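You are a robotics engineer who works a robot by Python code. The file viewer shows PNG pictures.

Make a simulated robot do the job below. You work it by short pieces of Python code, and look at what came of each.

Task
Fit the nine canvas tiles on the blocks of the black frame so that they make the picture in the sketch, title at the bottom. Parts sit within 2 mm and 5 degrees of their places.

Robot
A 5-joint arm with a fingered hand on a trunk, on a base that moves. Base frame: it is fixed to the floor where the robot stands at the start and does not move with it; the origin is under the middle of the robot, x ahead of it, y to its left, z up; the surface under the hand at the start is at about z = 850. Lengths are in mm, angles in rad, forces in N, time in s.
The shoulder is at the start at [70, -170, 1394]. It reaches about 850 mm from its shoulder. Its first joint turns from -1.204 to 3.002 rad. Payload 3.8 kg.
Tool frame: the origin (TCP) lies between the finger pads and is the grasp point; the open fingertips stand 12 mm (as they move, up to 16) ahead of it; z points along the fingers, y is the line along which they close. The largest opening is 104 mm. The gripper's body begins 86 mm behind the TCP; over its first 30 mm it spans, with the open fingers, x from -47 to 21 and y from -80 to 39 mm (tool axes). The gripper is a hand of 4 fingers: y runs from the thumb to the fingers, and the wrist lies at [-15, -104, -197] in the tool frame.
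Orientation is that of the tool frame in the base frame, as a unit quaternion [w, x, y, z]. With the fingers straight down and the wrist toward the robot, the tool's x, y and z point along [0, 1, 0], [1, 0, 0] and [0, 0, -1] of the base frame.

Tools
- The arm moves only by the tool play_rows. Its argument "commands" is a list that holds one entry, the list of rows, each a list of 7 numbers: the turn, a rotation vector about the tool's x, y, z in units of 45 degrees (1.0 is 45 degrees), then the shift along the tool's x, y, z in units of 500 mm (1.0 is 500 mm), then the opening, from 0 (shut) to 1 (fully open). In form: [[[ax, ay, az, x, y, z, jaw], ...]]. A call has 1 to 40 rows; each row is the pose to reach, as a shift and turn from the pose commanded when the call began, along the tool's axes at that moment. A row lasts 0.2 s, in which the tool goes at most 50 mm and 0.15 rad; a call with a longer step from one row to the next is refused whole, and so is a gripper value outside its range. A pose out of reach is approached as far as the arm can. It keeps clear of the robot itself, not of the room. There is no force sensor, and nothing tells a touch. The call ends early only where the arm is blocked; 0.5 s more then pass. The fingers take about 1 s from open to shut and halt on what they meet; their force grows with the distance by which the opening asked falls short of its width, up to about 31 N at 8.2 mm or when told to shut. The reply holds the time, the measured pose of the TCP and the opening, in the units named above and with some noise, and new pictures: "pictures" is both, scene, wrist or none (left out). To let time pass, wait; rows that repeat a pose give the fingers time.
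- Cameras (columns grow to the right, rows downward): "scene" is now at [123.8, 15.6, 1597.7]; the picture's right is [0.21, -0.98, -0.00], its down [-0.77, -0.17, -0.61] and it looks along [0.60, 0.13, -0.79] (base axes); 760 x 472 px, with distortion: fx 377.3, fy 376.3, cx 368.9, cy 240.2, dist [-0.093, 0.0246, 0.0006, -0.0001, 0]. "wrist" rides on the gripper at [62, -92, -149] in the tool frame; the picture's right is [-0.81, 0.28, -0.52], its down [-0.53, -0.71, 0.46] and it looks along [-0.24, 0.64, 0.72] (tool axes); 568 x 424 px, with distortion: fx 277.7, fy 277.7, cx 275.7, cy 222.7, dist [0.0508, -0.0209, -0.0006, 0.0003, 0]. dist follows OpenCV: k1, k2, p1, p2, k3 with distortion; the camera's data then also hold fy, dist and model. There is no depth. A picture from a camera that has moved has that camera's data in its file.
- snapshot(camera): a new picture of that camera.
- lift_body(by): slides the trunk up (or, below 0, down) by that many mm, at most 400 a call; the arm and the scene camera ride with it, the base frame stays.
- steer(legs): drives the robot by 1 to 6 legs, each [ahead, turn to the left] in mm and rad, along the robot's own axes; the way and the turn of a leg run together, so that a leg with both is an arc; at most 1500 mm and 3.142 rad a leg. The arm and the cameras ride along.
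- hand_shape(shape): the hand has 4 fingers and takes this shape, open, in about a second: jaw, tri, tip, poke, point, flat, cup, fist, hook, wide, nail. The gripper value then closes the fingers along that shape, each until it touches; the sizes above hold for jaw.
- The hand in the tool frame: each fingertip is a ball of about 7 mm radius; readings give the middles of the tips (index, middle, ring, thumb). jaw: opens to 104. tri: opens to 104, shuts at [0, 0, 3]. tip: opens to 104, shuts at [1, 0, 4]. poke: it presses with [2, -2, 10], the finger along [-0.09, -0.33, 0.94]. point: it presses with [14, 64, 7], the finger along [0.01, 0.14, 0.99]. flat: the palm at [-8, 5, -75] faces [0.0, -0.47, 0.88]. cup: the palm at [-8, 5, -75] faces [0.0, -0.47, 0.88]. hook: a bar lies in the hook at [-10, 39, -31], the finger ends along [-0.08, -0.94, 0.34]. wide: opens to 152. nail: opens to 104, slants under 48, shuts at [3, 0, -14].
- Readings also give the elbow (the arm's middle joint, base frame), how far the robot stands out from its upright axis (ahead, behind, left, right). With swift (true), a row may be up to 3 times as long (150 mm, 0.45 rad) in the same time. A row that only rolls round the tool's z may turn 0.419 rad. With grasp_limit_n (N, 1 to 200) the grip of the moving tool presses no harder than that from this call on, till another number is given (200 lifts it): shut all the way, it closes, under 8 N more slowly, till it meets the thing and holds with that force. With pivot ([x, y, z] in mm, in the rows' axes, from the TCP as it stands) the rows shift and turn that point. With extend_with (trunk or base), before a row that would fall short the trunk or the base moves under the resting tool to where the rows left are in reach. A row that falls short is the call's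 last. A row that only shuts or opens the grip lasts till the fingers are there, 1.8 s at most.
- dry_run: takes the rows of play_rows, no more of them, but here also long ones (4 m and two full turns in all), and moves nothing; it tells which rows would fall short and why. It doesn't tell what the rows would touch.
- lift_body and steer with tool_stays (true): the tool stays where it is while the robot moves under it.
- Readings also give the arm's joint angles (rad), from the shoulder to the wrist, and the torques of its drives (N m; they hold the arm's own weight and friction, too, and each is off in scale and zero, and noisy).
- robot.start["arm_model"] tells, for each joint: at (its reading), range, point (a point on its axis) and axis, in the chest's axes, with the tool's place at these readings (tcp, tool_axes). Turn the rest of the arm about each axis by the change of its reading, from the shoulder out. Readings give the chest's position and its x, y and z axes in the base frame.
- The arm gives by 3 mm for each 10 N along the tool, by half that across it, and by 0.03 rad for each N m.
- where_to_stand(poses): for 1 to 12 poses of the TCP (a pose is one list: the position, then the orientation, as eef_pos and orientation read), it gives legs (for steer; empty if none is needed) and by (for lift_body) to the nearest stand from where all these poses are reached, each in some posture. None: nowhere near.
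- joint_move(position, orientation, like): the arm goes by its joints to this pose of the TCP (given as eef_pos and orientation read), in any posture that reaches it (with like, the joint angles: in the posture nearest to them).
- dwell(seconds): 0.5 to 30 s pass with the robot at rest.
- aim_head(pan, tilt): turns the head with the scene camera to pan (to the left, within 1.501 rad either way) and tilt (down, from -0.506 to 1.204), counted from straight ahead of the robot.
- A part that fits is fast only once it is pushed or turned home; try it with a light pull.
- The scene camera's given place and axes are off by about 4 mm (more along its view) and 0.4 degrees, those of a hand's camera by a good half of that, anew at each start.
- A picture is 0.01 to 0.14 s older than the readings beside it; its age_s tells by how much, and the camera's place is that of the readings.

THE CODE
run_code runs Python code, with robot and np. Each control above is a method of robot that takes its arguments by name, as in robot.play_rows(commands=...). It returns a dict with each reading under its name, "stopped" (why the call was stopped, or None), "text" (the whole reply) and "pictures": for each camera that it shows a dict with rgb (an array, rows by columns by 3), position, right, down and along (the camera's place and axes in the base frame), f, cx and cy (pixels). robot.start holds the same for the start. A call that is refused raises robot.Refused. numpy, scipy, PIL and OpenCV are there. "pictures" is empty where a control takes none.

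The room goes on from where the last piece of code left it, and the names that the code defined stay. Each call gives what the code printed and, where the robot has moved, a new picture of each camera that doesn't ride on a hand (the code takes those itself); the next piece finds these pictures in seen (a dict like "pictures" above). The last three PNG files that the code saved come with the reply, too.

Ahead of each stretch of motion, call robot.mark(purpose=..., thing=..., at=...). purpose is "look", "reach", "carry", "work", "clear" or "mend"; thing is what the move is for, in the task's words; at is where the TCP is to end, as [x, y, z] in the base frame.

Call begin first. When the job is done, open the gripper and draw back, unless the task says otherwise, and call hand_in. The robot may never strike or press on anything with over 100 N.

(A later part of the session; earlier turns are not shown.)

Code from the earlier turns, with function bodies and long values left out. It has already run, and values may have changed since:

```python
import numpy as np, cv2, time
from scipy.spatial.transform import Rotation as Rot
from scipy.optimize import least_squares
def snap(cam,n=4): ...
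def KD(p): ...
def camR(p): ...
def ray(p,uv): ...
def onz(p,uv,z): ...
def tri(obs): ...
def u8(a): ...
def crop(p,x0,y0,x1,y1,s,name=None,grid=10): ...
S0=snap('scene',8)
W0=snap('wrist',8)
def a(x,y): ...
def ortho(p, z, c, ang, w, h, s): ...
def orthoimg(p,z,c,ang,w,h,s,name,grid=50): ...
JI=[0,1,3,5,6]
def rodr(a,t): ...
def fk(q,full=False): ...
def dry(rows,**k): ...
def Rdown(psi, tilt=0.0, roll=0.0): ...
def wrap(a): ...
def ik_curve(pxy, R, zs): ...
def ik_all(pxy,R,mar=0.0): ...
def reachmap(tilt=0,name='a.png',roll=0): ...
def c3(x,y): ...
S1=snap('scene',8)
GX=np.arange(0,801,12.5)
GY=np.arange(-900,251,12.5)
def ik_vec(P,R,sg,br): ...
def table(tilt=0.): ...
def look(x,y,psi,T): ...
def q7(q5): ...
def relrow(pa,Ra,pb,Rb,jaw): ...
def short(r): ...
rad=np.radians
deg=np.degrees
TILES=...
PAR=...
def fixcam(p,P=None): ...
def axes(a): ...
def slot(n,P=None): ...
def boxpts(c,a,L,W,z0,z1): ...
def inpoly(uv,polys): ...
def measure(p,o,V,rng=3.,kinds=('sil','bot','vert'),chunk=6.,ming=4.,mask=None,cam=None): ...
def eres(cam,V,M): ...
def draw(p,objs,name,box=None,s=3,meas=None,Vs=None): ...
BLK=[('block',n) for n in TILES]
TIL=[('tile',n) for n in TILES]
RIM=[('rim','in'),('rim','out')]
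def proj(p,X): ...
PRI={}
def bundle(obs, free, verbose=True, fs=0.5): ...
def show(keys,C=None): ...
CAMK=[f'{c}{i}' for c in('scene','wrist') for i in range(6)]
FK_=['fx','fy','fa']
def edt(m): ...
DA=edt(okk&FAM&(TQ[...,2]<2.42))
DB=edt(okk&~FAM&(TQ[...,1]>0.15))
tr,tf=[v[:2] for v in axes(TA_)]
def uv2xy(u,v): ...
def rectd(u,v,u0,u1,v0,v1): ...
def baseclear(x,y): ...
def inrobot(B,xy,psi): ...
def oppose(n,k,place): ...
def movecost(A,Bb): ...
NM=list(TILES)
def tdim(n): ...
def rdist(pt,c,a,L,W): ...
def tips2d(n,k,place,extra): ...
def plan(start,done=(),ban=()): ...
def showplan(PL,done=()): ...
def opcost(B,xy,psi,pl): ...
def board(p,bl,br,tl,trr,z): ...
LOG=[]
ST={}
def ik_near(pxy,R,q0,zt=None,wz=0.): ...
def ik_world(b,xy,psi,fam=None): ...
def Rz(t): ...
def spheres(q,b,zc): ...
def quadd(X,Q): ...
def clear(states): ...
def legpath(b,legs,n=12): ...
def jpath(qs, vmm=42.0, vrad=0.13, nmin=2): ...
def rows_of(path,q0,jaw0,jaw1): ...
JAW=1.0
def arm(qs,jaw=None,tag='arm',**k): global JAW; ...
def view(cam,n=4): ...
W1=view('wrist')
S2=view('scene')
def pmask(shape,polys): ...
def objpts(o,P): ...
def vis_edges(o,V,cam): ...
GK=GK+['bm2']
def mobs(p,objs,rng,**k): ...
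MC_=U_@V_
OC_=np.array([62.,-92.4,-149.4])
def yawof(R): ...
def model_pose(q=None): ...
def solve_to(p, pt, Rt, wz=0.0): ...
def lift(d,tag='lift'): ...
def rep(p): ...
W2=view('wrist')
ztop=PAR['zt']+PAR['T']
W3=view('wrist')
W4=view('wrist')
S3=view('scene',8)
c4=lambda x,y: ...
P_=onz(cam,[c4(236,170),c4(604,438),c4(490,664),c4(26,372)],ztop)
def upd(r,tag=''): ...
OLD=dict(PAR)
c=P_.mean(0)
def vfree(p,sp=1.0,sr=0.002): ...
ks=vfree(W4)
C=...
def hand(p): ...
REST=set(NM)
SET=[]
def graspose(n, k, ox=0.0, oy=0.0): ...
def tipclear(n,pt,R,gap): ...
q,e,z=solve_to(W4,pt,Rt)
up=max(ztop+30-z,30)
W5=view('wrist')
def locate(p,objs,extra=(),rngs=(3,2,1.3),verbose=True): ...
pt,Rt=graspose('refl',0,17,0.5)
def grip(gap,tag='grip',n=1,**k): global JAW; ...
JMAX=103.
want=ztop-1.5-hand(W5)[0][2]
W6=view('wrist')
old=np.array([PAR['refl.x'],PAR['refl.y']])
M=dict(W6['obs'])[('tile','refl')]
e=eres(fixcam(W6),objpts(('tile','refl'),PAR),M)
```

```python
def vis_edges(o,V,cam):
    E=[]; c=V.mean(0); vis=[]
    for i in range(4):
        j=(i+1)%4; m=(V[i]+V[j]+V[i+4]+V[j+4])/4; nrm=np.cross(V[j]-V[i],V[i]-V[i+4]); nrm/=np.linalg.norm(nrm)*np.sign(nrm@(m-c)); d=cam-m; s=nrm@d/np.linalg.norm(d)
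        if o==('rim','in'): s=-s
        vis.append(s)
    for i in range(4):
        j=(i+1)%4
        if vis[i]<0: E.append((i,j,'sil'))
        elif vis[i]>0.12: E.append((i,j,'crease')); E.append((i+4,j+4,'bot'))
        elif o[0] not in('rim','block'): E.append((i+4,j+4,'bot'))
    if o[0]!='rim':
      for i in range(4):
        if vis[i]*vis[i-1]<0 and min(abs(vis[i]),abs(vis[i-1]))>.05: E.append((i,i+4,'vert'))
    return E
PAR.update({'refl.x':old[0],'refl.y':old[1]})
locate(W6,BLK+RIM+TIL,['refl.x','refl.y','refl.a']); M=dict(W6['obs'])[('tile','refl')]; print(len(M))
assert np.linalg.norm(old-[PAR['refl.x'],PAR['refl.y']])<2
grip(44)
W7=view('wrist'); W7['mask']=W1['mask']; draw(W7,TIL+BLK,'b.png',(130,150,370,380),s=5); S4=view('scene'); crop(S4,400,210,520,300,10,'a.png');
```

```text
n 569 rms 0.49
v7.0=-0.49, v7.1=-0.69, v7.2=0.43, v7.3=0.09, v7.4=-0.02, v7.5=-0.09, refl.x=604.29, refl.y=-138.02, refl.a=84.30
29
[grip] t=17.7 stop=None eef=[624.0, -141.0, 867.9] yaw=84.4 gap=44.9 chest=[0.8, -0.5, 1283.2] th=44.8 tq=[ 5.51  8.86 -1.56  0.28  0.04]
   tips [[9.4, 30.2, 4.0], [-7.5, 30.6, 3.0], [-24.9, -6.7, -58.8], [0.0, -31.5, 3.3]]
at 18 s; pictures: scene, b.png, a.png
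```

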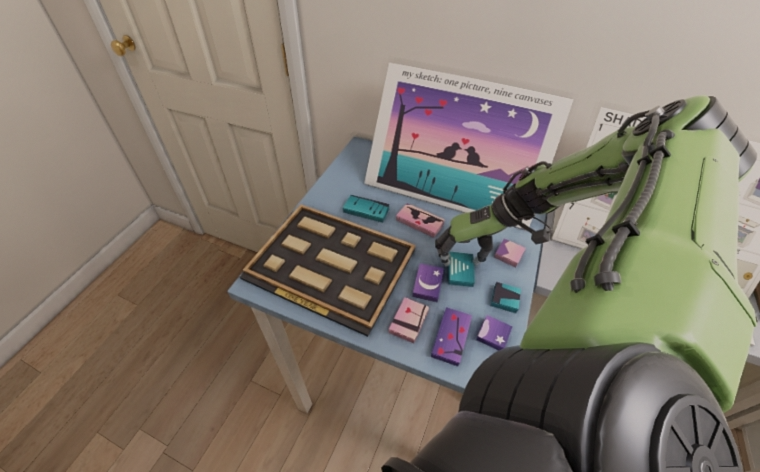

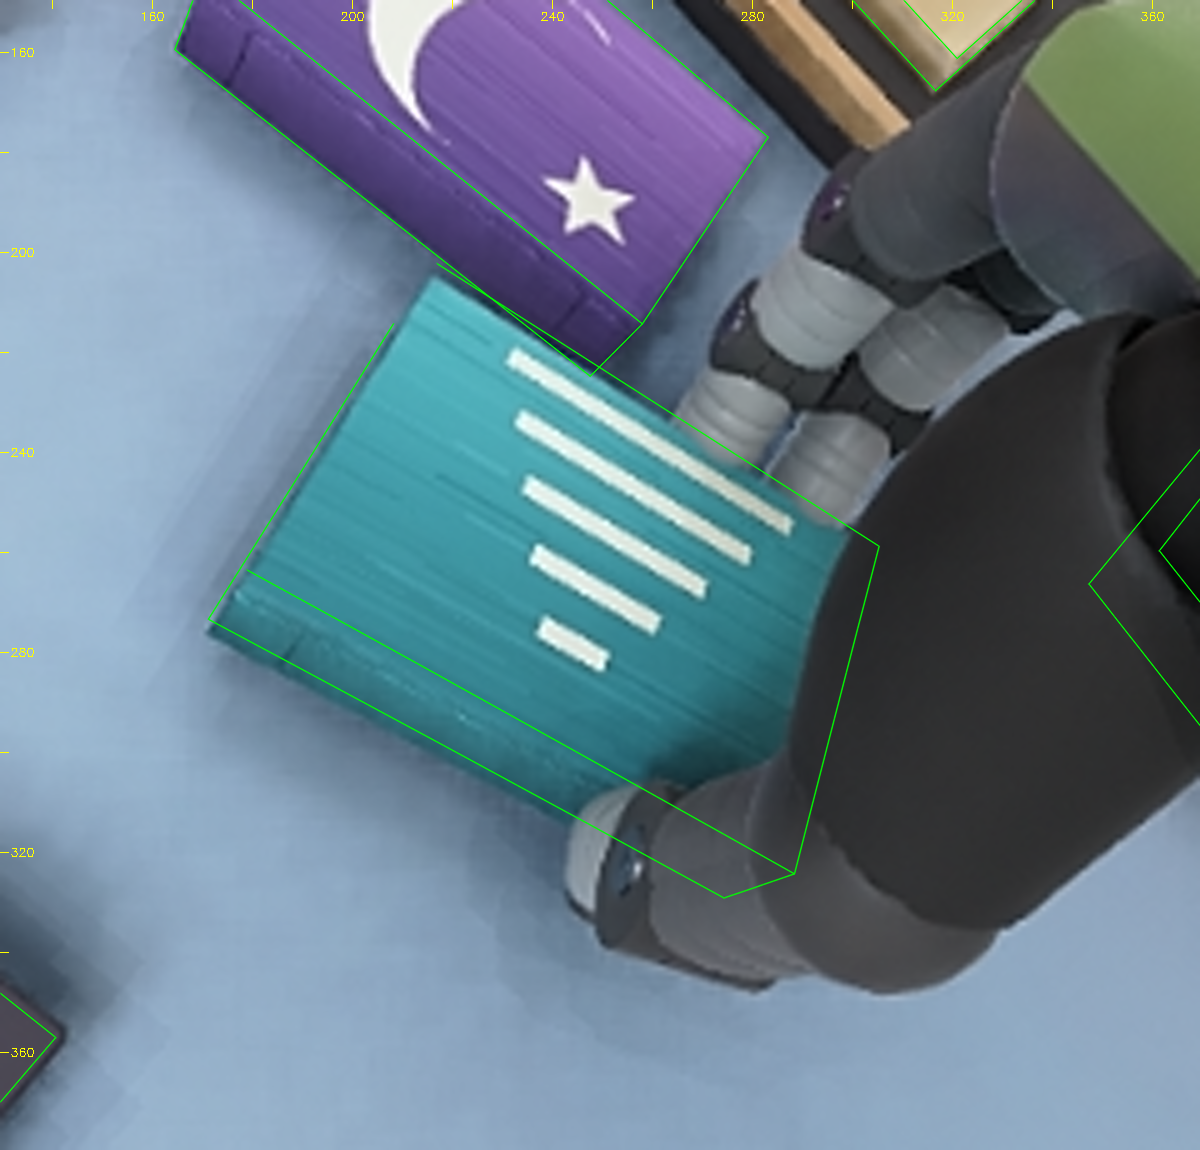

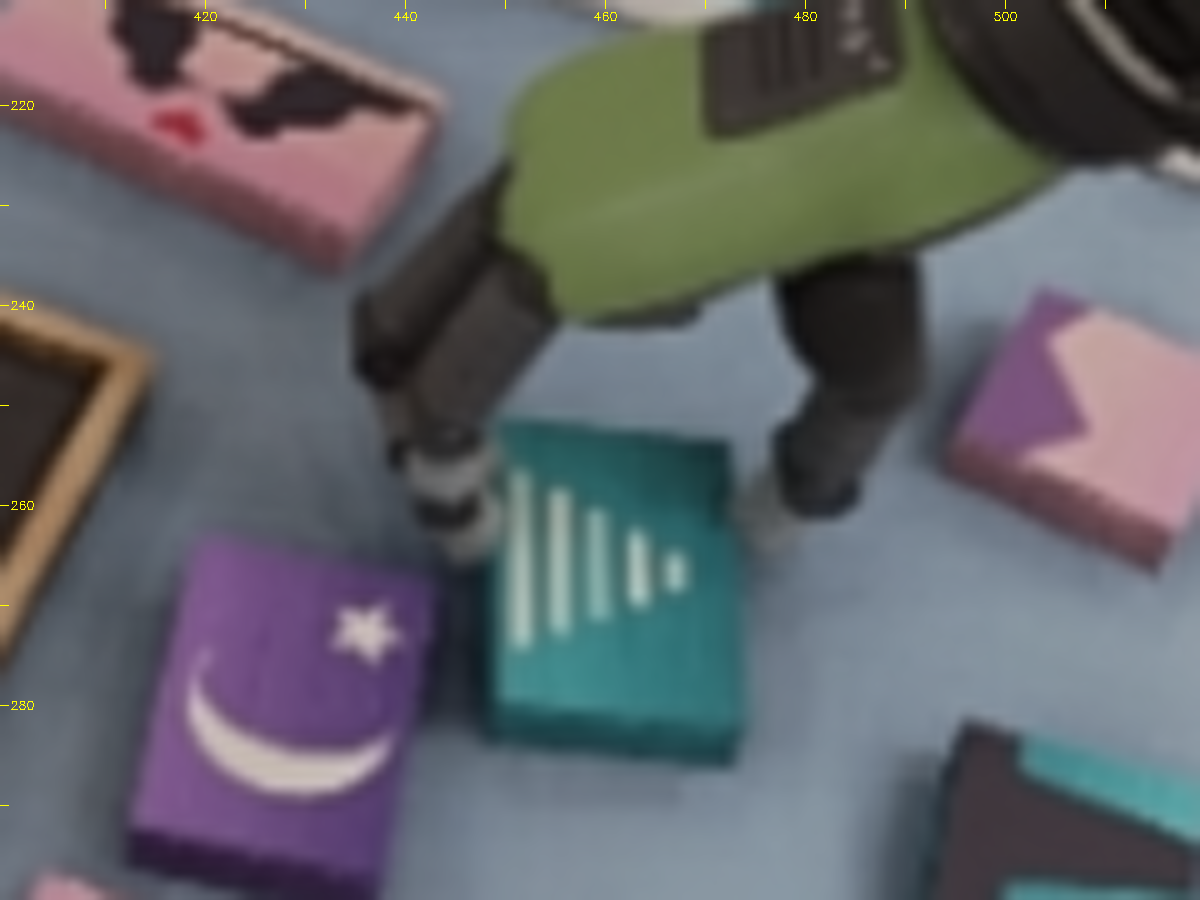

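```python
from scipy.optimize import minimize
HELD={}
def handview(p):
    h={k:v for k,v in p.items() if k!='vid'}; h['position']=OC_.copy(); h['right'],h['down'],h['along']=MC_; return h
HK=[f'h{i}' for i in range(6)]
def take(n,k,p):
    ph,Rh=hand(p); r,f=axes(PAR[n+'.a']); Rw=np.array([r,f,[0,0,1.]]).T
    HELD.update(n=n,k=k,R=Rh.T@Rw,p=Rh.T@(np.array([PAR[n+'.x'],PAR[n+'.y'],PAR['zt']+PAR['T']])-ph)); REST.discard(n)
    for i,kk in enumerate(HK): PAR[kk]=0.; PRI[kk]=(0,(3,3,.6,.02,.02,.08)[i])
def heldpose(): return HELD['p']+[PAR[k] for k in HK[:3]],Rot.from_rotvec([PAR[k] for k in HK[3:]]).as_matrix()@HELD['R']
def fitheld(p,rngs=(4,2.5,1.5,1.3),name=None):
    h=handview(p); o=('held',HELD['n']); h['mask']=HM[HELD['w']] 
    for rng in rngs:
        M=measure(h,o,objpts(o,PAR),rng,mask=h['mask'],chunk=4.)
        x0=np.array([PAR[k] for k in HK]); sg=np.array([PRI[k][1] for k in HK]); cam=fixcam(h); fs=max(.35,rng/4)
        def f(x):
            P=dict(PAR); P.update(zip(HK,x*sg)); e=eres(cam,objpts(o,P),M); return np.r_[np.sign(e)*np.sqrt(fs*fs*np.log1p((e/fs)**2))/.5,x]
        s=least_squares(f,x0/sg); PAR.update(zip(HK,s.x*sg))
    e=eres(cam,objpts(o,PAR),M); hp,hR=heldpose(); C=np.sqrt(np.diag(np.linalg.inv(s.jac.T@s.jac)))*sg
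    print(f"held n={len(M)} med={np.median(np.abs(e)):.2f} out={(np.abs(e)>.8).sum()} p={hp.round(2)} d={np.array([PAR[k] for k in HK[:3]]).round(2)} rot={deg([PAR[k] for k in HK[3:]]).round(2)} sd={C[:3].round(2)},{deg(C[3:]).round(2)}")
    if name: draw(h,[o],name,(130,150,370,390),5,[M])
    return M
HM={50:pmask(W1['rgb'].shape,[[(568,195),(430,162),(370,143),(338,148),(292,180),(268,215),(276,228),(300,243),(284,290),(280,299),(246,303),(238,322),(242,340),(280,355),(335,348),(385,300),(420,365),(470,395),(480,424),(568,424)]])}
take('refl',0,W6); HELD['w']=50; fitheld(W7)
robot.mark(purpose='carry',thing='canvas tile with the reflection',at=[float(v) for v in slot('refl')[:2]]+[878.])
lift(58); W8=view('wrist'); fitheld(W8,name='a.png')
def placepose(n=None):
    hp,hR=heldpose(); n=HELD['n']; r,f=axes(PAR['fa']); Rw=np.array([r,f,[0,0,1.]]).T; Rt=Rw@hR.T
    return np.r_[slot(n)[:2],PAR['zp']+PAR['T']]-Rt@hp,Rt
def legend(b,legs):
    x,y,h=b
    for d,t in legs:
        ch=d*np.sinc(t/2/np.pi); x+=ch*np.cos(h+t/2); y+=ch*np.sin(h+t/2); h+=t
    return np.array([x,y,h])
def legtime(legs): return sum(1.0+np.hypot(d/250,t/.55) for d,t in legs)
def best_legs(b0,b1,zc=None,q=None):
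    dx,dy=b1[:2]-b0[:2]; d=np.hypot(dx,dy); dt=wrap(b1[2]-b0[2]); C=[]
    for t1 in np.arange(-2.2,2.21,.04):
      for d1 in np.arange(-900,901,25.):
        m=legend(b0,[(d1,t1)]); e=b1[:2]-m[:2]; al=wrap(2*(np.arctan2(e[1],e[0])-m[2]))/2; t2=wrap(b1[2]-m[2]); ch=e@[np.cos(m[2]+t2/2),np.sin(m[2]+t2/2)]
        lat=abs(e@[-np.sin(m[2]+t2/2),np.cos(m[2]+t2/2)])
        if lat<4: L=[(d1,t1),(ch/np.sinc(t2/2/np.pi),t2)]; L=[l for l in L if abs(l[0])>3 or abs(l[1])>.01]; C.append(L)
    al=wrap(2*(np.arctan2(dy,dx)-b0[2]))/2; dd=np.array([dx,dy])@[np.cos(b0[2]+al),np.sin(b0[2]+al)]; C.append([(0,al),(dd,0),(0,dt-al)])
    C.sort(key=legtime)
    for L in C:
        P=np.array(legpath(b0,L))
        if baseclear(P[:,0],P[:,1]).min()<min(-8,baseclear(b0[0],b0[1])-3): continue
        c=clear([(ST['q'] if q is None else q,b,ST['pc'][2] if zc is None else zc) for b in P])
        if c['sketch']>25 and c['box']>25: return [[round(float(a),1),round(float(t),3)] for a,t in L],c
from scipy.ndimage import map_coordinates
def margin(Bs,xy,psi,T=None):
    x,y,p=inrobot(Bs,xy,psi); T=DA if T is None else T
    return map_coordinates(np.concatenate([T,T[:1]]),[(deg(p)+180)/5,(x-GX[0])/12.5,(y-GY[0])/12.5],order=1,cval=0)
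def stands(ops,u=(-900,550),v=(-200,300),th=(-60,130),n=5,cap=70):
    U,V,TH=np.meshgrid(np.arange(*u,15.),np.arange(*v,15.),np.arange(*th,2.),indexing='ij'); Bs=np.c_[uv2xy(U.ravel(),V.ravel()),rad(TH.ravel())]; Bs=Bs[baseclear(Bs[:,0],Bs[:,1])>=0]
    Ms=np.array([margin(Bs,*o) for o in ops]); m=Ms.min(0); ok=m>=min(cap,m.max())-5; Bs=Bs[ok]; Ms=Ms[:,ok]
    c=movecost(ST['b'][None],Bs)[0]-0.03*np.minimum(Ms.min(0),cap+20); o=np.argsort(c)[:n]
    for i in o: print(f'  u,v,th=({Bs[i,:2]@tr:.0f},{Bs[i,:2]@tf:.0f},{deg(Bs[i,2]):.0f}) margins',Ms[:,i].round(0),round(float(c[i]),1))
    return Bs[o[0]]
pt,Rt=placepose(); print(pt,deg(yawof(Rt)))
bs=stands([(pt[:2],yawof(Rt)),oppose('cloud',1,0),oppose('cloud',1,1),oppose('moon',1,0),oppose('moon',1,1),oppose('root',1,0)])
bs2=stands([(pt[:2],yawof(Rt)),oppose('cloud',1,0)])
print(best_legs(ST['b'],bs),best_legs(ST['b'],bs2))
```

```text
held n=30 med=0.29 out=7 p=[19.64  1.63 -0.03] d=[2.27 0.92 0.12] rot=[ 0.79 -0.64  0.53] sd=[0.34 0.2  0.51],[0.71 0.94 0.43]
[lift] t=19.0 stop=None eef=[625.2, -141.0, 925.1] yaw=84.4 gap=45.6 chest=[0.8, -0.5, 1340.0] th=44.8 tq=[ 5.79  9.46 -1.83  0.39  0.05]
held n=20 med=0.44 out=6 p=[19.25  0.28 -0.24] d=[ 1.88 -0.43 -0.1 ] rot=[0.33 0.35 1.04] sd=[0.33 0.79 0.55],[1.07 0.98 0.58]
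[516.5841438   61.89384097 878.46228314] -22.93339393314664
  u,v,th=(-555,40,-6) margins [22. 43. 21. 99. 42. 71.] 10.2
  u,v,th=(-540,-5,0) margins [25. 37. 27. 92. 37. 59.] 10.2
  u,v,th=(-525,-5,0) margins [31. 34. 22. 91. 38. 68.] 10.2
  u,v,th=(-525,-20,2) margins [29. 34. 23. 92. 34. 62.] 10.2
  u,v,th=(-540,10,-2) margins [26. 35. 22. 94. 38. 64.] 10.3
  u,v,th=(-600,55,-18) margins [ 80. 101.] 8.9
  u,v,th=(-615,55,-20) margins [86. 84.] 9.0
  u,v,th=(-615,55,-18) margins [82. 89.] 9.0
  u,v,th=(-600,55,-20) margins [78. 94.] 9.1
  u,v,th=(-600,40,-18) margins [82. 92.] 9.1
([[475.0, 0.84], [116.2, -1.727]], {'sketch': np.float64(116.0), 'box': np.float64(187.0), 'low': np.float64(905.0), 'base': -2.0}) ([[500.0, 0.88], [157.7, -1.976]], {'sketch': np.float64(115.0), 'box': np.float64(187.0), 'low': np.float64(905.0), 'base': -1.0})
at 19 s; pictures: scene, a.png
```

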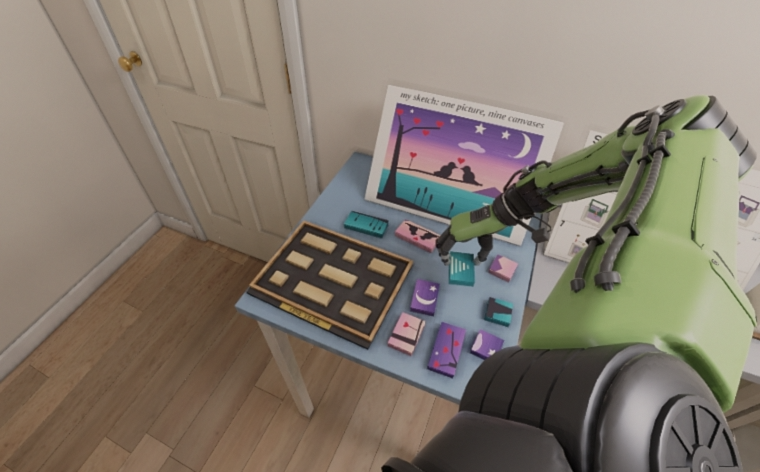

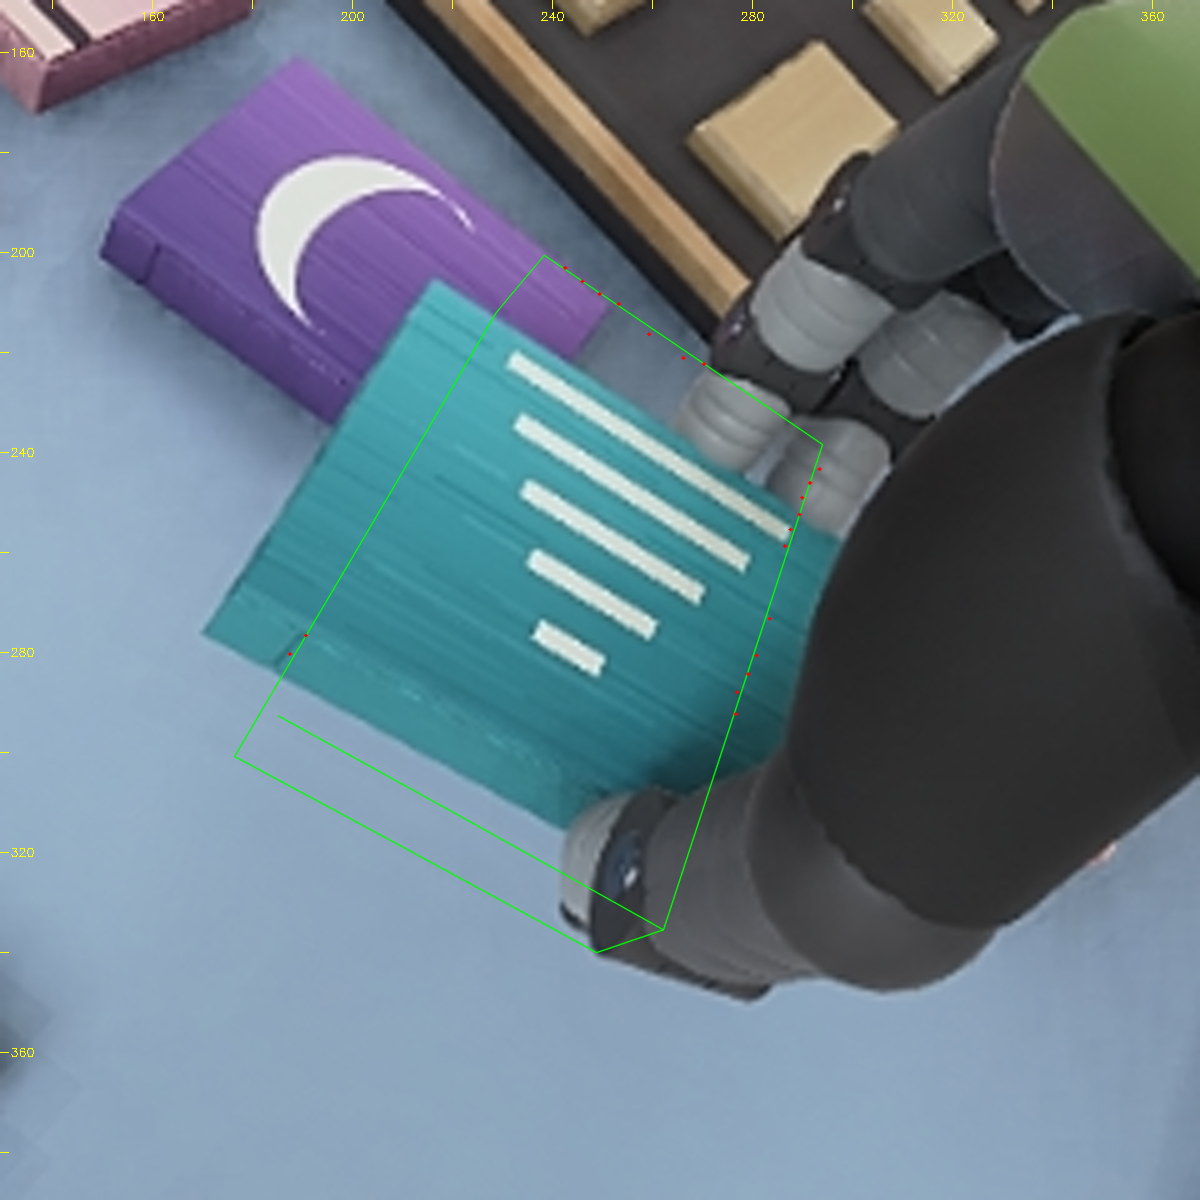

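```python
_obj1=objpts
def objpts(o,P):
    if o[0]=='held':
        V=boxpts((0,0),np.pi/2,P['L%d'%TILES[o[1]][0]],P['W'],-P['T'],0)
        return V@(Rot.from_rotvec([P['h3'],P['h4'],P['h5']]).as_matrix()@HELD['R']).T+HELD['p']+[P['h0'],P['h1'],P['h2']]
    return _obj1(o,P)
take('refl',0,W6); fitheld(W6,name='c.png'); fitheld(W7); fitheld(W8,name='a.png')
pt,Rt=placepose(); print(pt,deg(yawof(Rt)))
bs2=stands([(pt[:2],yawof(Rt)),oppose('cloud',1,0)])
# a look at the next stands
b_=ST['b'].copy(); ST['b']=bs2
stands([oppose('cloud',1,1),oppose('moon',1,0),oppose('moon',1,1),oppose('root',1,0)],cap=55)
stands([(pt[:2],yawof(Rt)),oppose('cloud',1,0),oppose('moon',1,0)],cap=55)
ST['b']=b_
```

```text
held n=53 med=0.04 out=1 p=[17.27  0.62 -0.22] d=[-0.11 -0.09 -0.07] rot=[-0.11  0.39 -0.09] sd=[0.16 0.19 0.48],[0.8  0.56 0.32]
held n=54 med=0.08 out=0 p=[17.73 -0.82 -0.52] d=[ 0.36 -1.53 -0.37] rot=[-0.77  0.09 -0.45] sd=[0.18 0.18 0.47],[0.85 0.58 0.3 ]
held n=56 med=0.07 out=1 p=[17.72 -1.38 -0.28] d=[ 0.34 -2.09 -0.13] rot=[-0.35 -0.29  0.81] sd=[0.17 0.18 0.47],[0.83 0.59 0.32]
[518.64148309  62.68847459 878.21281052] -23.15896328749175
  u,v,th=(-600,55,-18) margins [ 81. 101.] 8.9
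  u,v,th=(-615,55,-18) margins [83. 89.] 8.9
  u,v,th=(-615,55,-20) margins [86. 84.] 9.0
  u,v,th=(-600,40,-16) margins [79. 93.] 9.1
  u,v,th=(-600,55,-20) margins [77. 94.] 9.1
  u,v,th=(-585,40,-2) margins [61. 65. 62. 53.] 1.1
  u,v,th=(-570,25,0) margins [57. 64. 63. 56.] 5.8
  u,v,th=(-555,10,2) margins [54. 62. 60. 59.] 5.9
  u,v,th=(-540,-5,4) margins [50. 62. 57. 59.] 5.9
  u,v,th=(-540,10,2) margins [51. 63. 61. 69.] 6.6
  u,v,th=(-600,55,-18) margins [ 81. 101. 116.] -2.2
  u,v,th=(-600,55,-20) margins [ 77.  94. 105.] -0.2
  u,v,th=(-615,55,-18) margins [ 83.  89. 110.] -0.2
  u,v,th=(-600,40,-18) margins [ 80.  92. 104.] -0.2
  u,v,th=(-585,40,-18) margins [ 74. 100. 109.] -0.1
at 19 s; pictures: c.png, a.png
```

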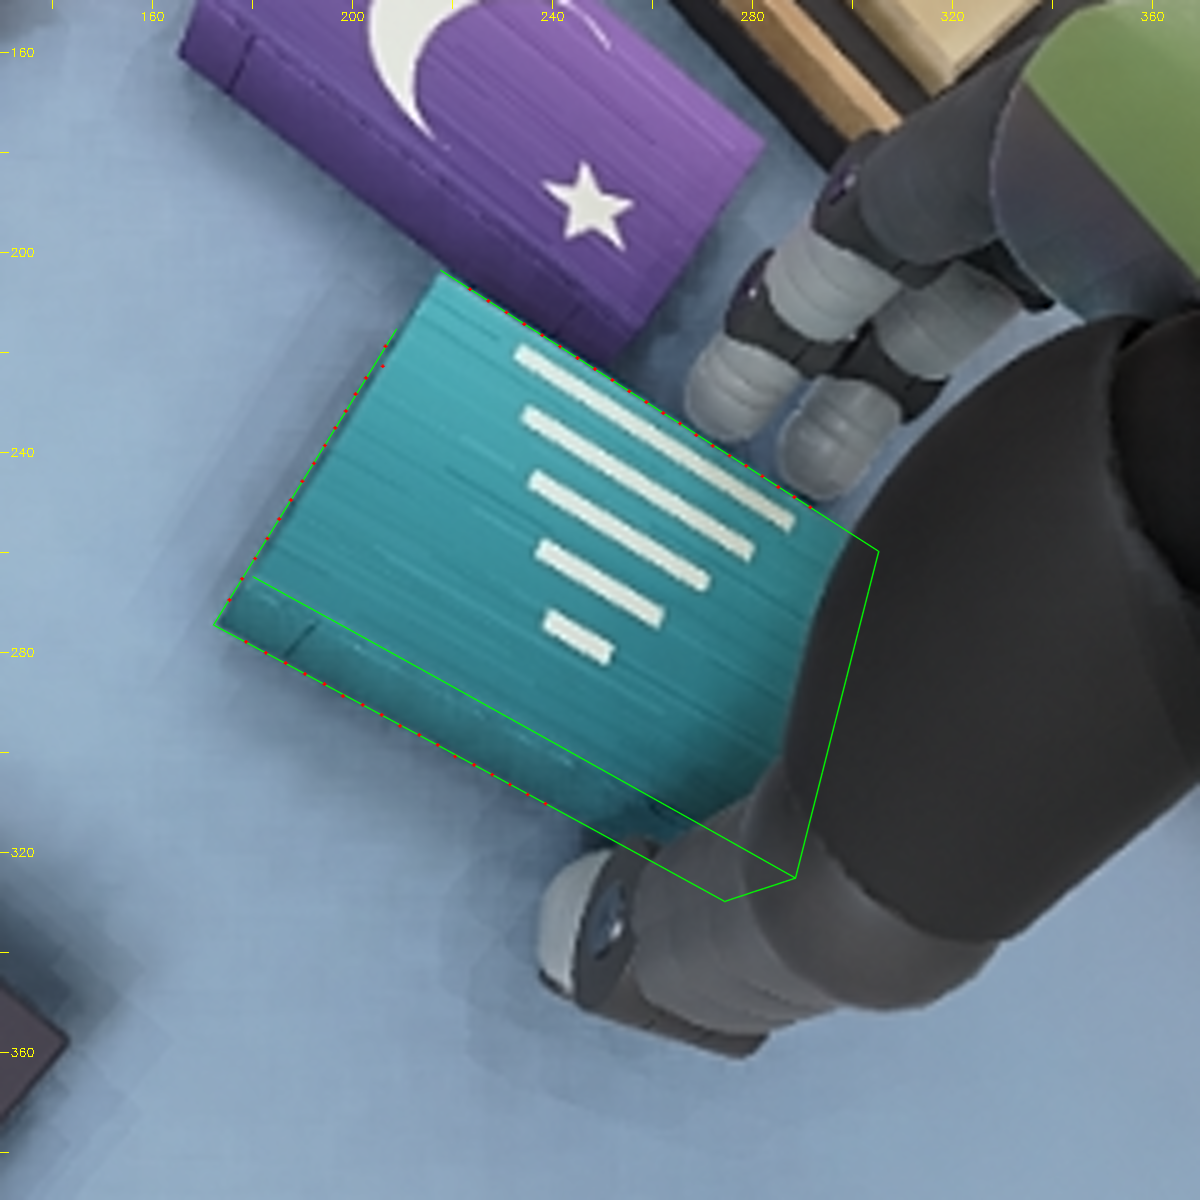

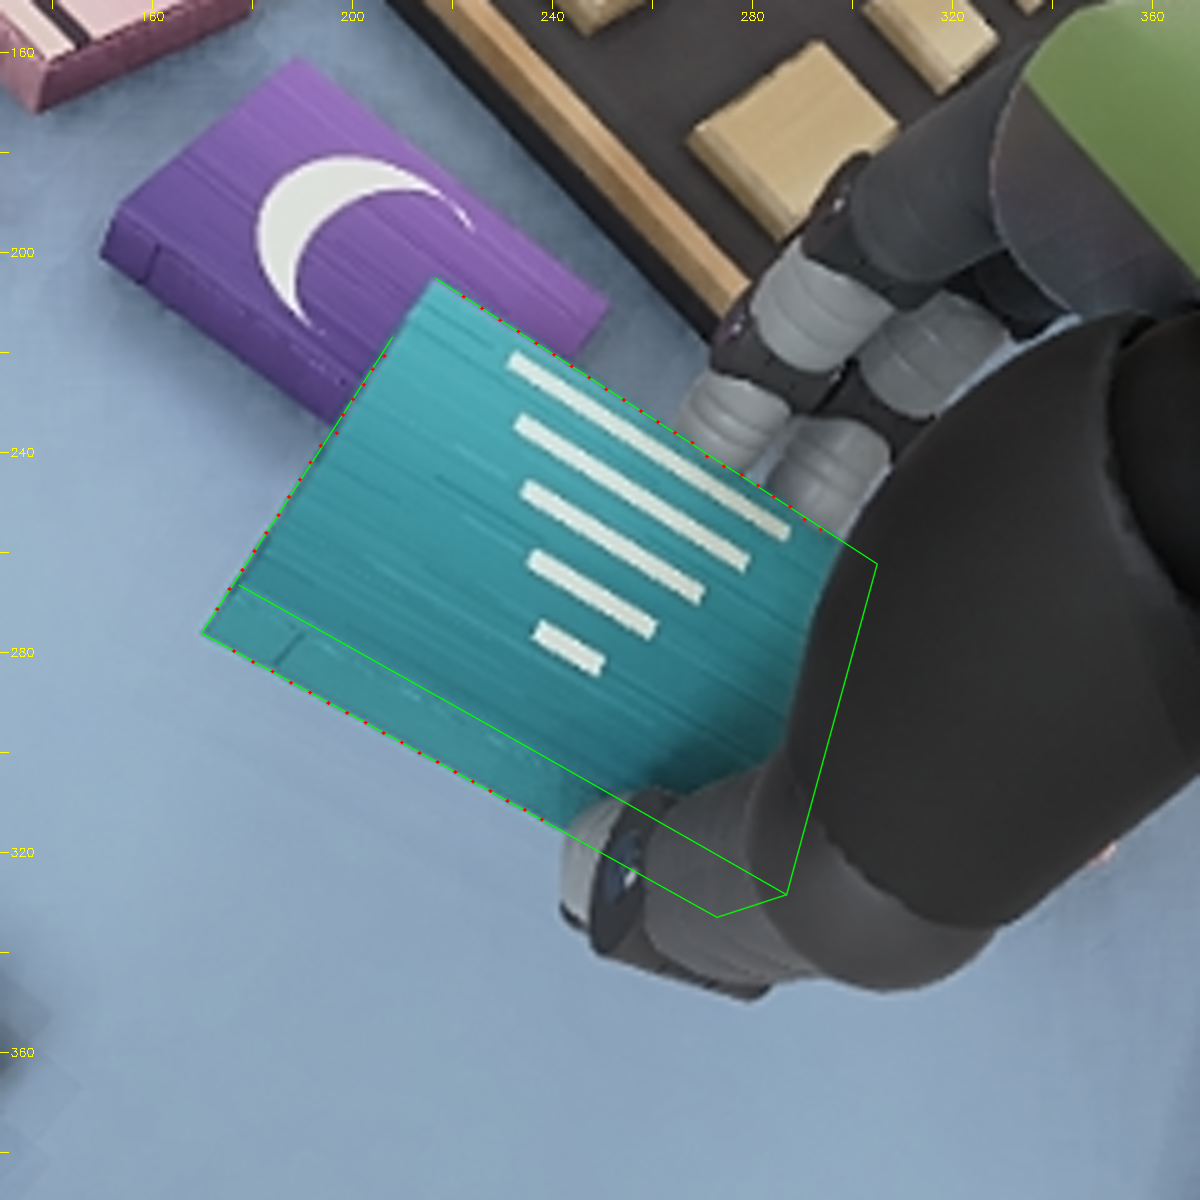

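```python
bs=np.r_[uv2xy(-590.,40.),rad(-16)]
legs,c=best_legs(ST['b'],bs); print(legs,c)
r=upd(robot.steer(legs=legs),'steer'); print('wanted',bs[:2].round(0),deg(bs[2]),r['stands out'])
def transit(xy,psi,fam='A',low=893,jaw=None,via=(),**k):
    q=ik_world(ST['b'],xy,psi,fam); path=jpath([ST['q']]+list(via)+[q]); c=clear([(qq,ST['b'],ST['pc'][2]) for qq in path]); print('  transit',q[JI].round(2),'TZ',fk(q)[0][2].round(0),'margin',margin(ST['b'][None],xy,psi,DA if fam=='A' else DB).round(0),c)
    assert c['sketch']>12 and c['box']>12
    if c['low']<low-4: lift(low-c['low'])
    return arm(list(via)+[q],jaw,**k)
transit(pt[:2],yawof(Rt))
W9=view('wrist'); fitheld(W9)
def heldmask(p):
    cam=fixcam(handview(p)); uv=proj(cam,objpts(('held',HELD['n']),PAR)); m=pmask(p['rgb'].shape,[cv2.convexHull(uv.astype(np.float32))[:,0].round()])
    return cv2.dilate(m.astype(np.uint8),np.ones((9,9),np.uint8)).astype(bool)|HM[HELD['w']]|W1['mask']
W9['mask']=heldmask(W9)
draw(W9,[('tile',n) for n in REST]+BLK+RIM,'a.png',s=2.5);
```

```text
[[500.0, 0.92], [146.3, -1.981]] {'sketch': np.float64(116.0), 'box': np.float64(187.0), 'low': np.float64(905.0), 'base': 5.0}
[steer] t=27.0 stop=None eef=[431.3, -76.4, 925.7] yaw=23.1 gap=46.0 chest=[249.9, 536.9, 1340.6] th=-16.1 tq=[ 5.09  8.96 -1.86  0.34  0.07]
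wanted [252. 535.] -16.0 [404.0, 272.0, 309.0, 669.0]
  transit [-0.95  1.83  2.1  -0.61  1.93] TZ -399.0 margin [76.] {'sketch': np.float64(265.0), 'box': np.float64(350.0), 'low': np.float64(890.0), 'base': 13.0}
[arm 9] t=30.0 stop=None eef=[517.8, 62.8, 942.1] yaw=-23.0 gap=45.5 chest=[250.1, 537.1, 1340.6] th=-16.0 tq=[ 6.09  7.03  0.84 -0.18  0.06]
held n=54 med=0.11 out=6 p=[17.02 -1.65  0.07] d=[-0.36 -2.36  0.22] rot=[ 0.37 -0.81 -0.02] sd=[0.18 0.2  0.49],[0.86 0.62 0.3 ]
at 30 s; pictures: scene, a.png
```

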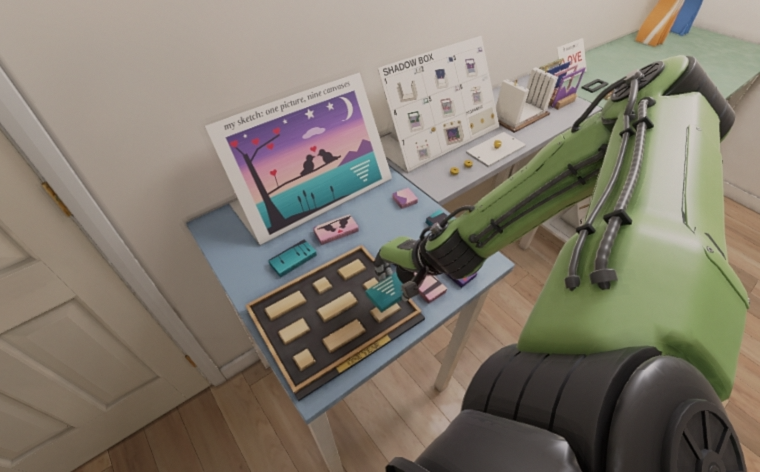

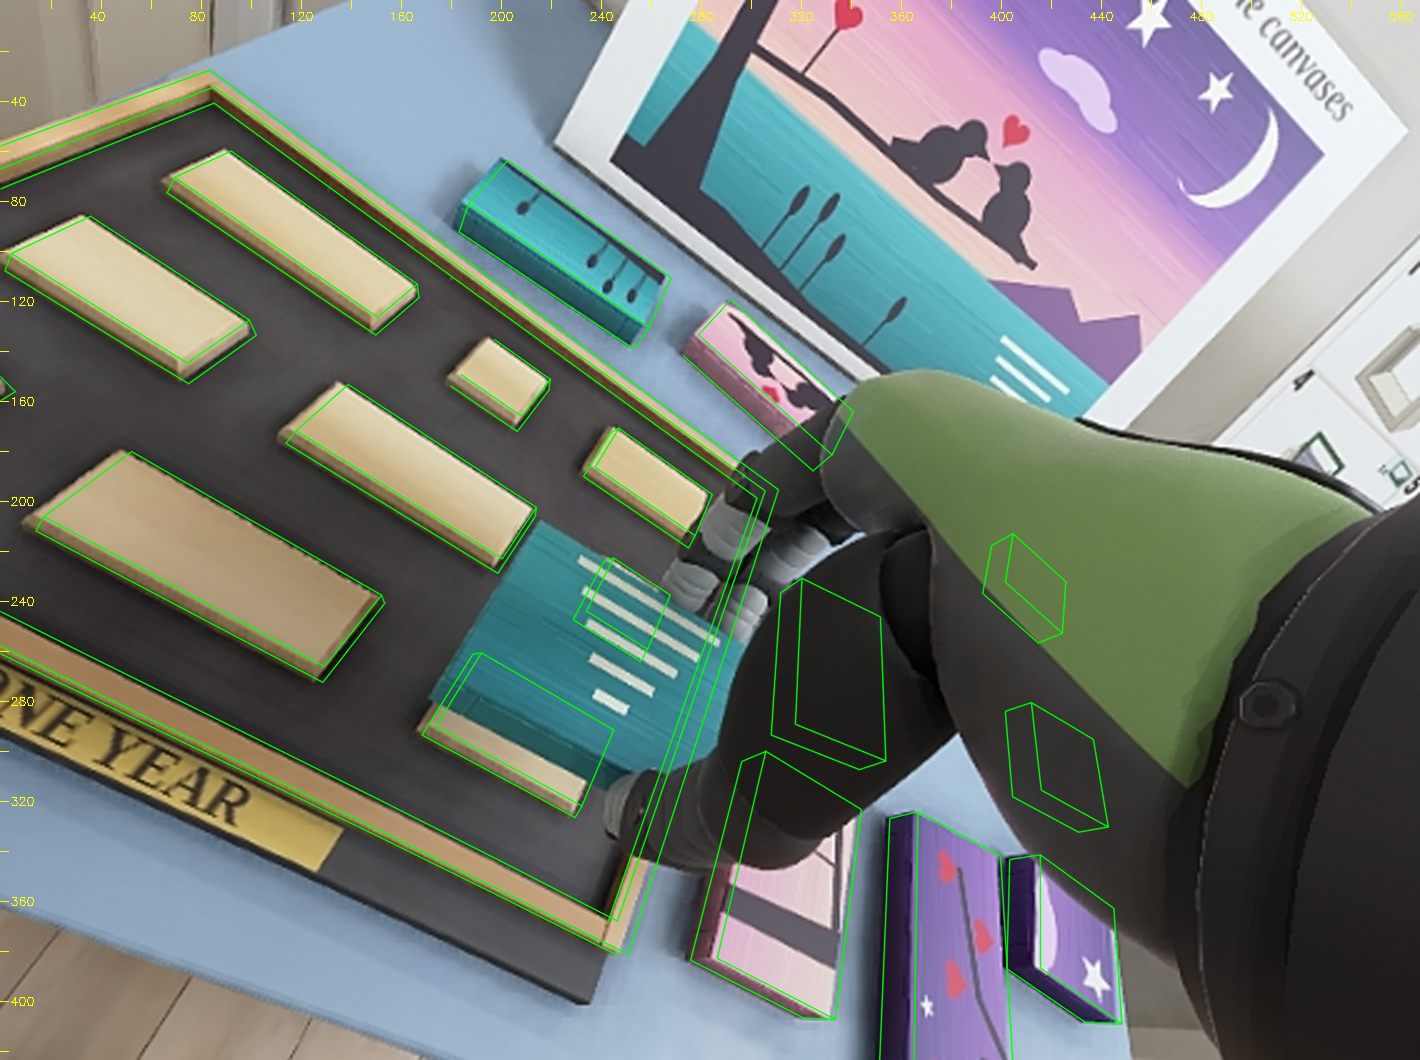

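```python
def occl(X,c,V,m=1.5):
    o=V.mean(0); A=np.array([V[5]-V[4],V[7]-V[4],V[:4].mean(0)-V[4:].mean(0)]); h=np.linalg.norm(A,axis=1); A=A/h[:,None]; h=h/2+m
    a_=(X-o)@A.T; d=(c-X)@A.T; d=np.where(np.abs(d)<1e-9,1e-9,d); t1=(-h-a_)/d; t2=(h-a_)/d
    return np.maximum(np.minimum(t1,t2).max(1),0)<np.minimum(np.maximum(t1,t2).min(1),1)
_mobs=mobs
def mobs(p,objs,rng,**k):
    out=_mobs(p,objs,rng,**k); c=fixcam(p)['position']; sol=[(o,objpts(o,PAR)) for o in objs if o[0] in('tile','set')]; res=[]
    for o,M in out:
        if len(M):
            V=objpts(o,PAR); X=V[M[:,0].astype(int)]*(1-M[:,2:3])+V[M[:,1].astype(int)]*M[:,2:3]; bad=np.zeros(len(M),bool)
            for o2,V2 in sol:
                if o2!=o: bad|=occl(X,c,V2)
            M=M[~bad]
        res.append((o,M))
    return res
def scene_objs(): return [('tile',n) for n in NM if n in REST]+[('set',n) if n in SET else ('block',n) for n in NM]+RIM
W9['objs']=scene_objs(); locate(W9,W9['objs'],rngs=(3.5,2,1.3))
for i,p in enumerate([S0,S1,W0]): p['vid']=100+i
for p in (S0,S1,S2,W1,W2,W4,W5,W6): p['objs']=W9['objs']
W0['objs']=[o for o in W9['objs'] if o[0]=='tile']
S5=view('scene',8); S5['mask']=pmask(S5['rgb'].shape,[[(360,285),(372,240),(430,205),(760,100),(760,472),(380,472),(470,290),(410,305),(372,318)]]); S5['objs']=W9['objs']
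CAL=[S0,S1,S2,S5,W0,W1,W2,W5,W9]
def calib(views,free,rngs=(1.8,1.3)):
    ks=sum([vfree(p,.7,.0012) for p in views],[])
    for rng in rngs:
        obs=[(p,mobs(p,p['objs'],rng),1 if p['cam']=='wrist' else .5) for p in views]; C=bundle(obs,free+ks,fs=.4)
    for p,o,_ in obs: p['obs']=o
    return C
TK=[n+s for n in NM if n in REST for s in('.x','.y','.a')]
t0=time.time(); C=calib(CAL,CAMK+TK+FK_+GK); print(time.time()-t0)
show(GK+FK_,C); show(CAMK,C)
for p in CAL: show(vfree(p,.7,.0012))
fitheld(W9,name='b.png'); rep(W9); pt,Rt=placepose(); ph,Rh=hand(W9); print('to go',(pt-ph).round(2),deg(Rot.from_matrix(Rt@Rh.T).as_rotvec()).round(2))
draw(W9,W9['objs'],'a.png',(0,0,340,424),s=3.2,meas=[M for o,M in W9['obs']]);
```

```text
n 682 rms 0.48
v11.0=-0.26, v11.1=-2.71, v11.2=0.62, v11.3=0.07, v11.4=-0.00, v11.5=0.06
n 3183 rms 0.37
n 3111 rms 0.33
33.571179151535034
zt=851.35±1.2, T=16.92±0.15, W=50.35±0.11, L0=50.08±0.11, L1=75.37±0.14, L2=101.14±0.2, zp=861.25±1.2, zb=868.53±1.2, bm=10.99±0.056, gx=14.56±0.13, gy=14.45±0.12, ri=14.41±0.076, rw=6.77±0.047, zr=868.12±1.2, bm2=9.09±0.076, fx=620.74±0.53, fy=136.65±0.52, fa=-23.96±0.0017
scene0=0.70±1.5, scene1=-2.22±1.8, scene2=3.04±1.6, scene3=0.20±0.002, scene4=-0.24±0.0018, scene5=-0.32±0.0017, wrist0=0.72±0.79, wrist1=-0.70±0.69, wrist2=0.10±0.95, wrist3=-0.26±0.0011, wrist4=-0.07±0.00097, wrist5=-0.03±0.0013
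v100.0=-0.00, v100.1=-0.09, v100.2=-0.16, v100.3=-0.03, v100.4=0.02, v100.5=0.00
v101.0=0.05, v101.1=0.00, v101.2=0.28, v101.3=0.01, v101.4=-0.04, v101.5=0.00
v1.0=0.08, v1.1=-0.06, v1.2=-0.16, v1.3=-0.02, v1.4=0.01, v1.5=0.00
v12.0=0.14, v12.1=-0.04, v12.2=0.02, v12.3=-0.01, v12.4=-0.02, v12.5=0.00
v102.0=0.02, v102.1=0.86, v102.2=-0.18, v102.3=0.04, v102.4=0.01, v102.5=-0.03
v0.0=0.57, v0.1=-0.01, v0.2=0.33, v0.3=-0.02, v0.4=-0.04, v0.5=0.04
v2.0=0.40, v2.1=0.24, v2.2=-0.21, v2.3=-0.00, v2.4=0.01, v2.5=0.00
v6.0=-0.94, v6.1=-0.12, v6.2=-0.33, v6.3=-0.03, v6.4=0.01, v6.5=-0.06
v11.0=-0.32, v11.1=-0.77, v11.2=0.46, v11.3=-0.04, v11.4=-0.02, v11.5=0.04
held n=54 med=0.10 out=5 p=[16.52 -1.12  0.19] d=[-0.85 -1.83  0.33] rot=[ 0.66 -0.75  0.01] sd=[0.19 0.2  0.49],[0.86 0.63 0.3 ]
hand [515.98  62.14 940.51] yaw -22.87 tilt [0.1 0.1] | model-hand [2.4 1.2 0.2] eef-hand [1.8 0.7 1.6]
to go [  3.23   2.88 -62.37] [ 0.33 -0.95 -1.11]
at 30 s; pictures: b.png, a.png
```

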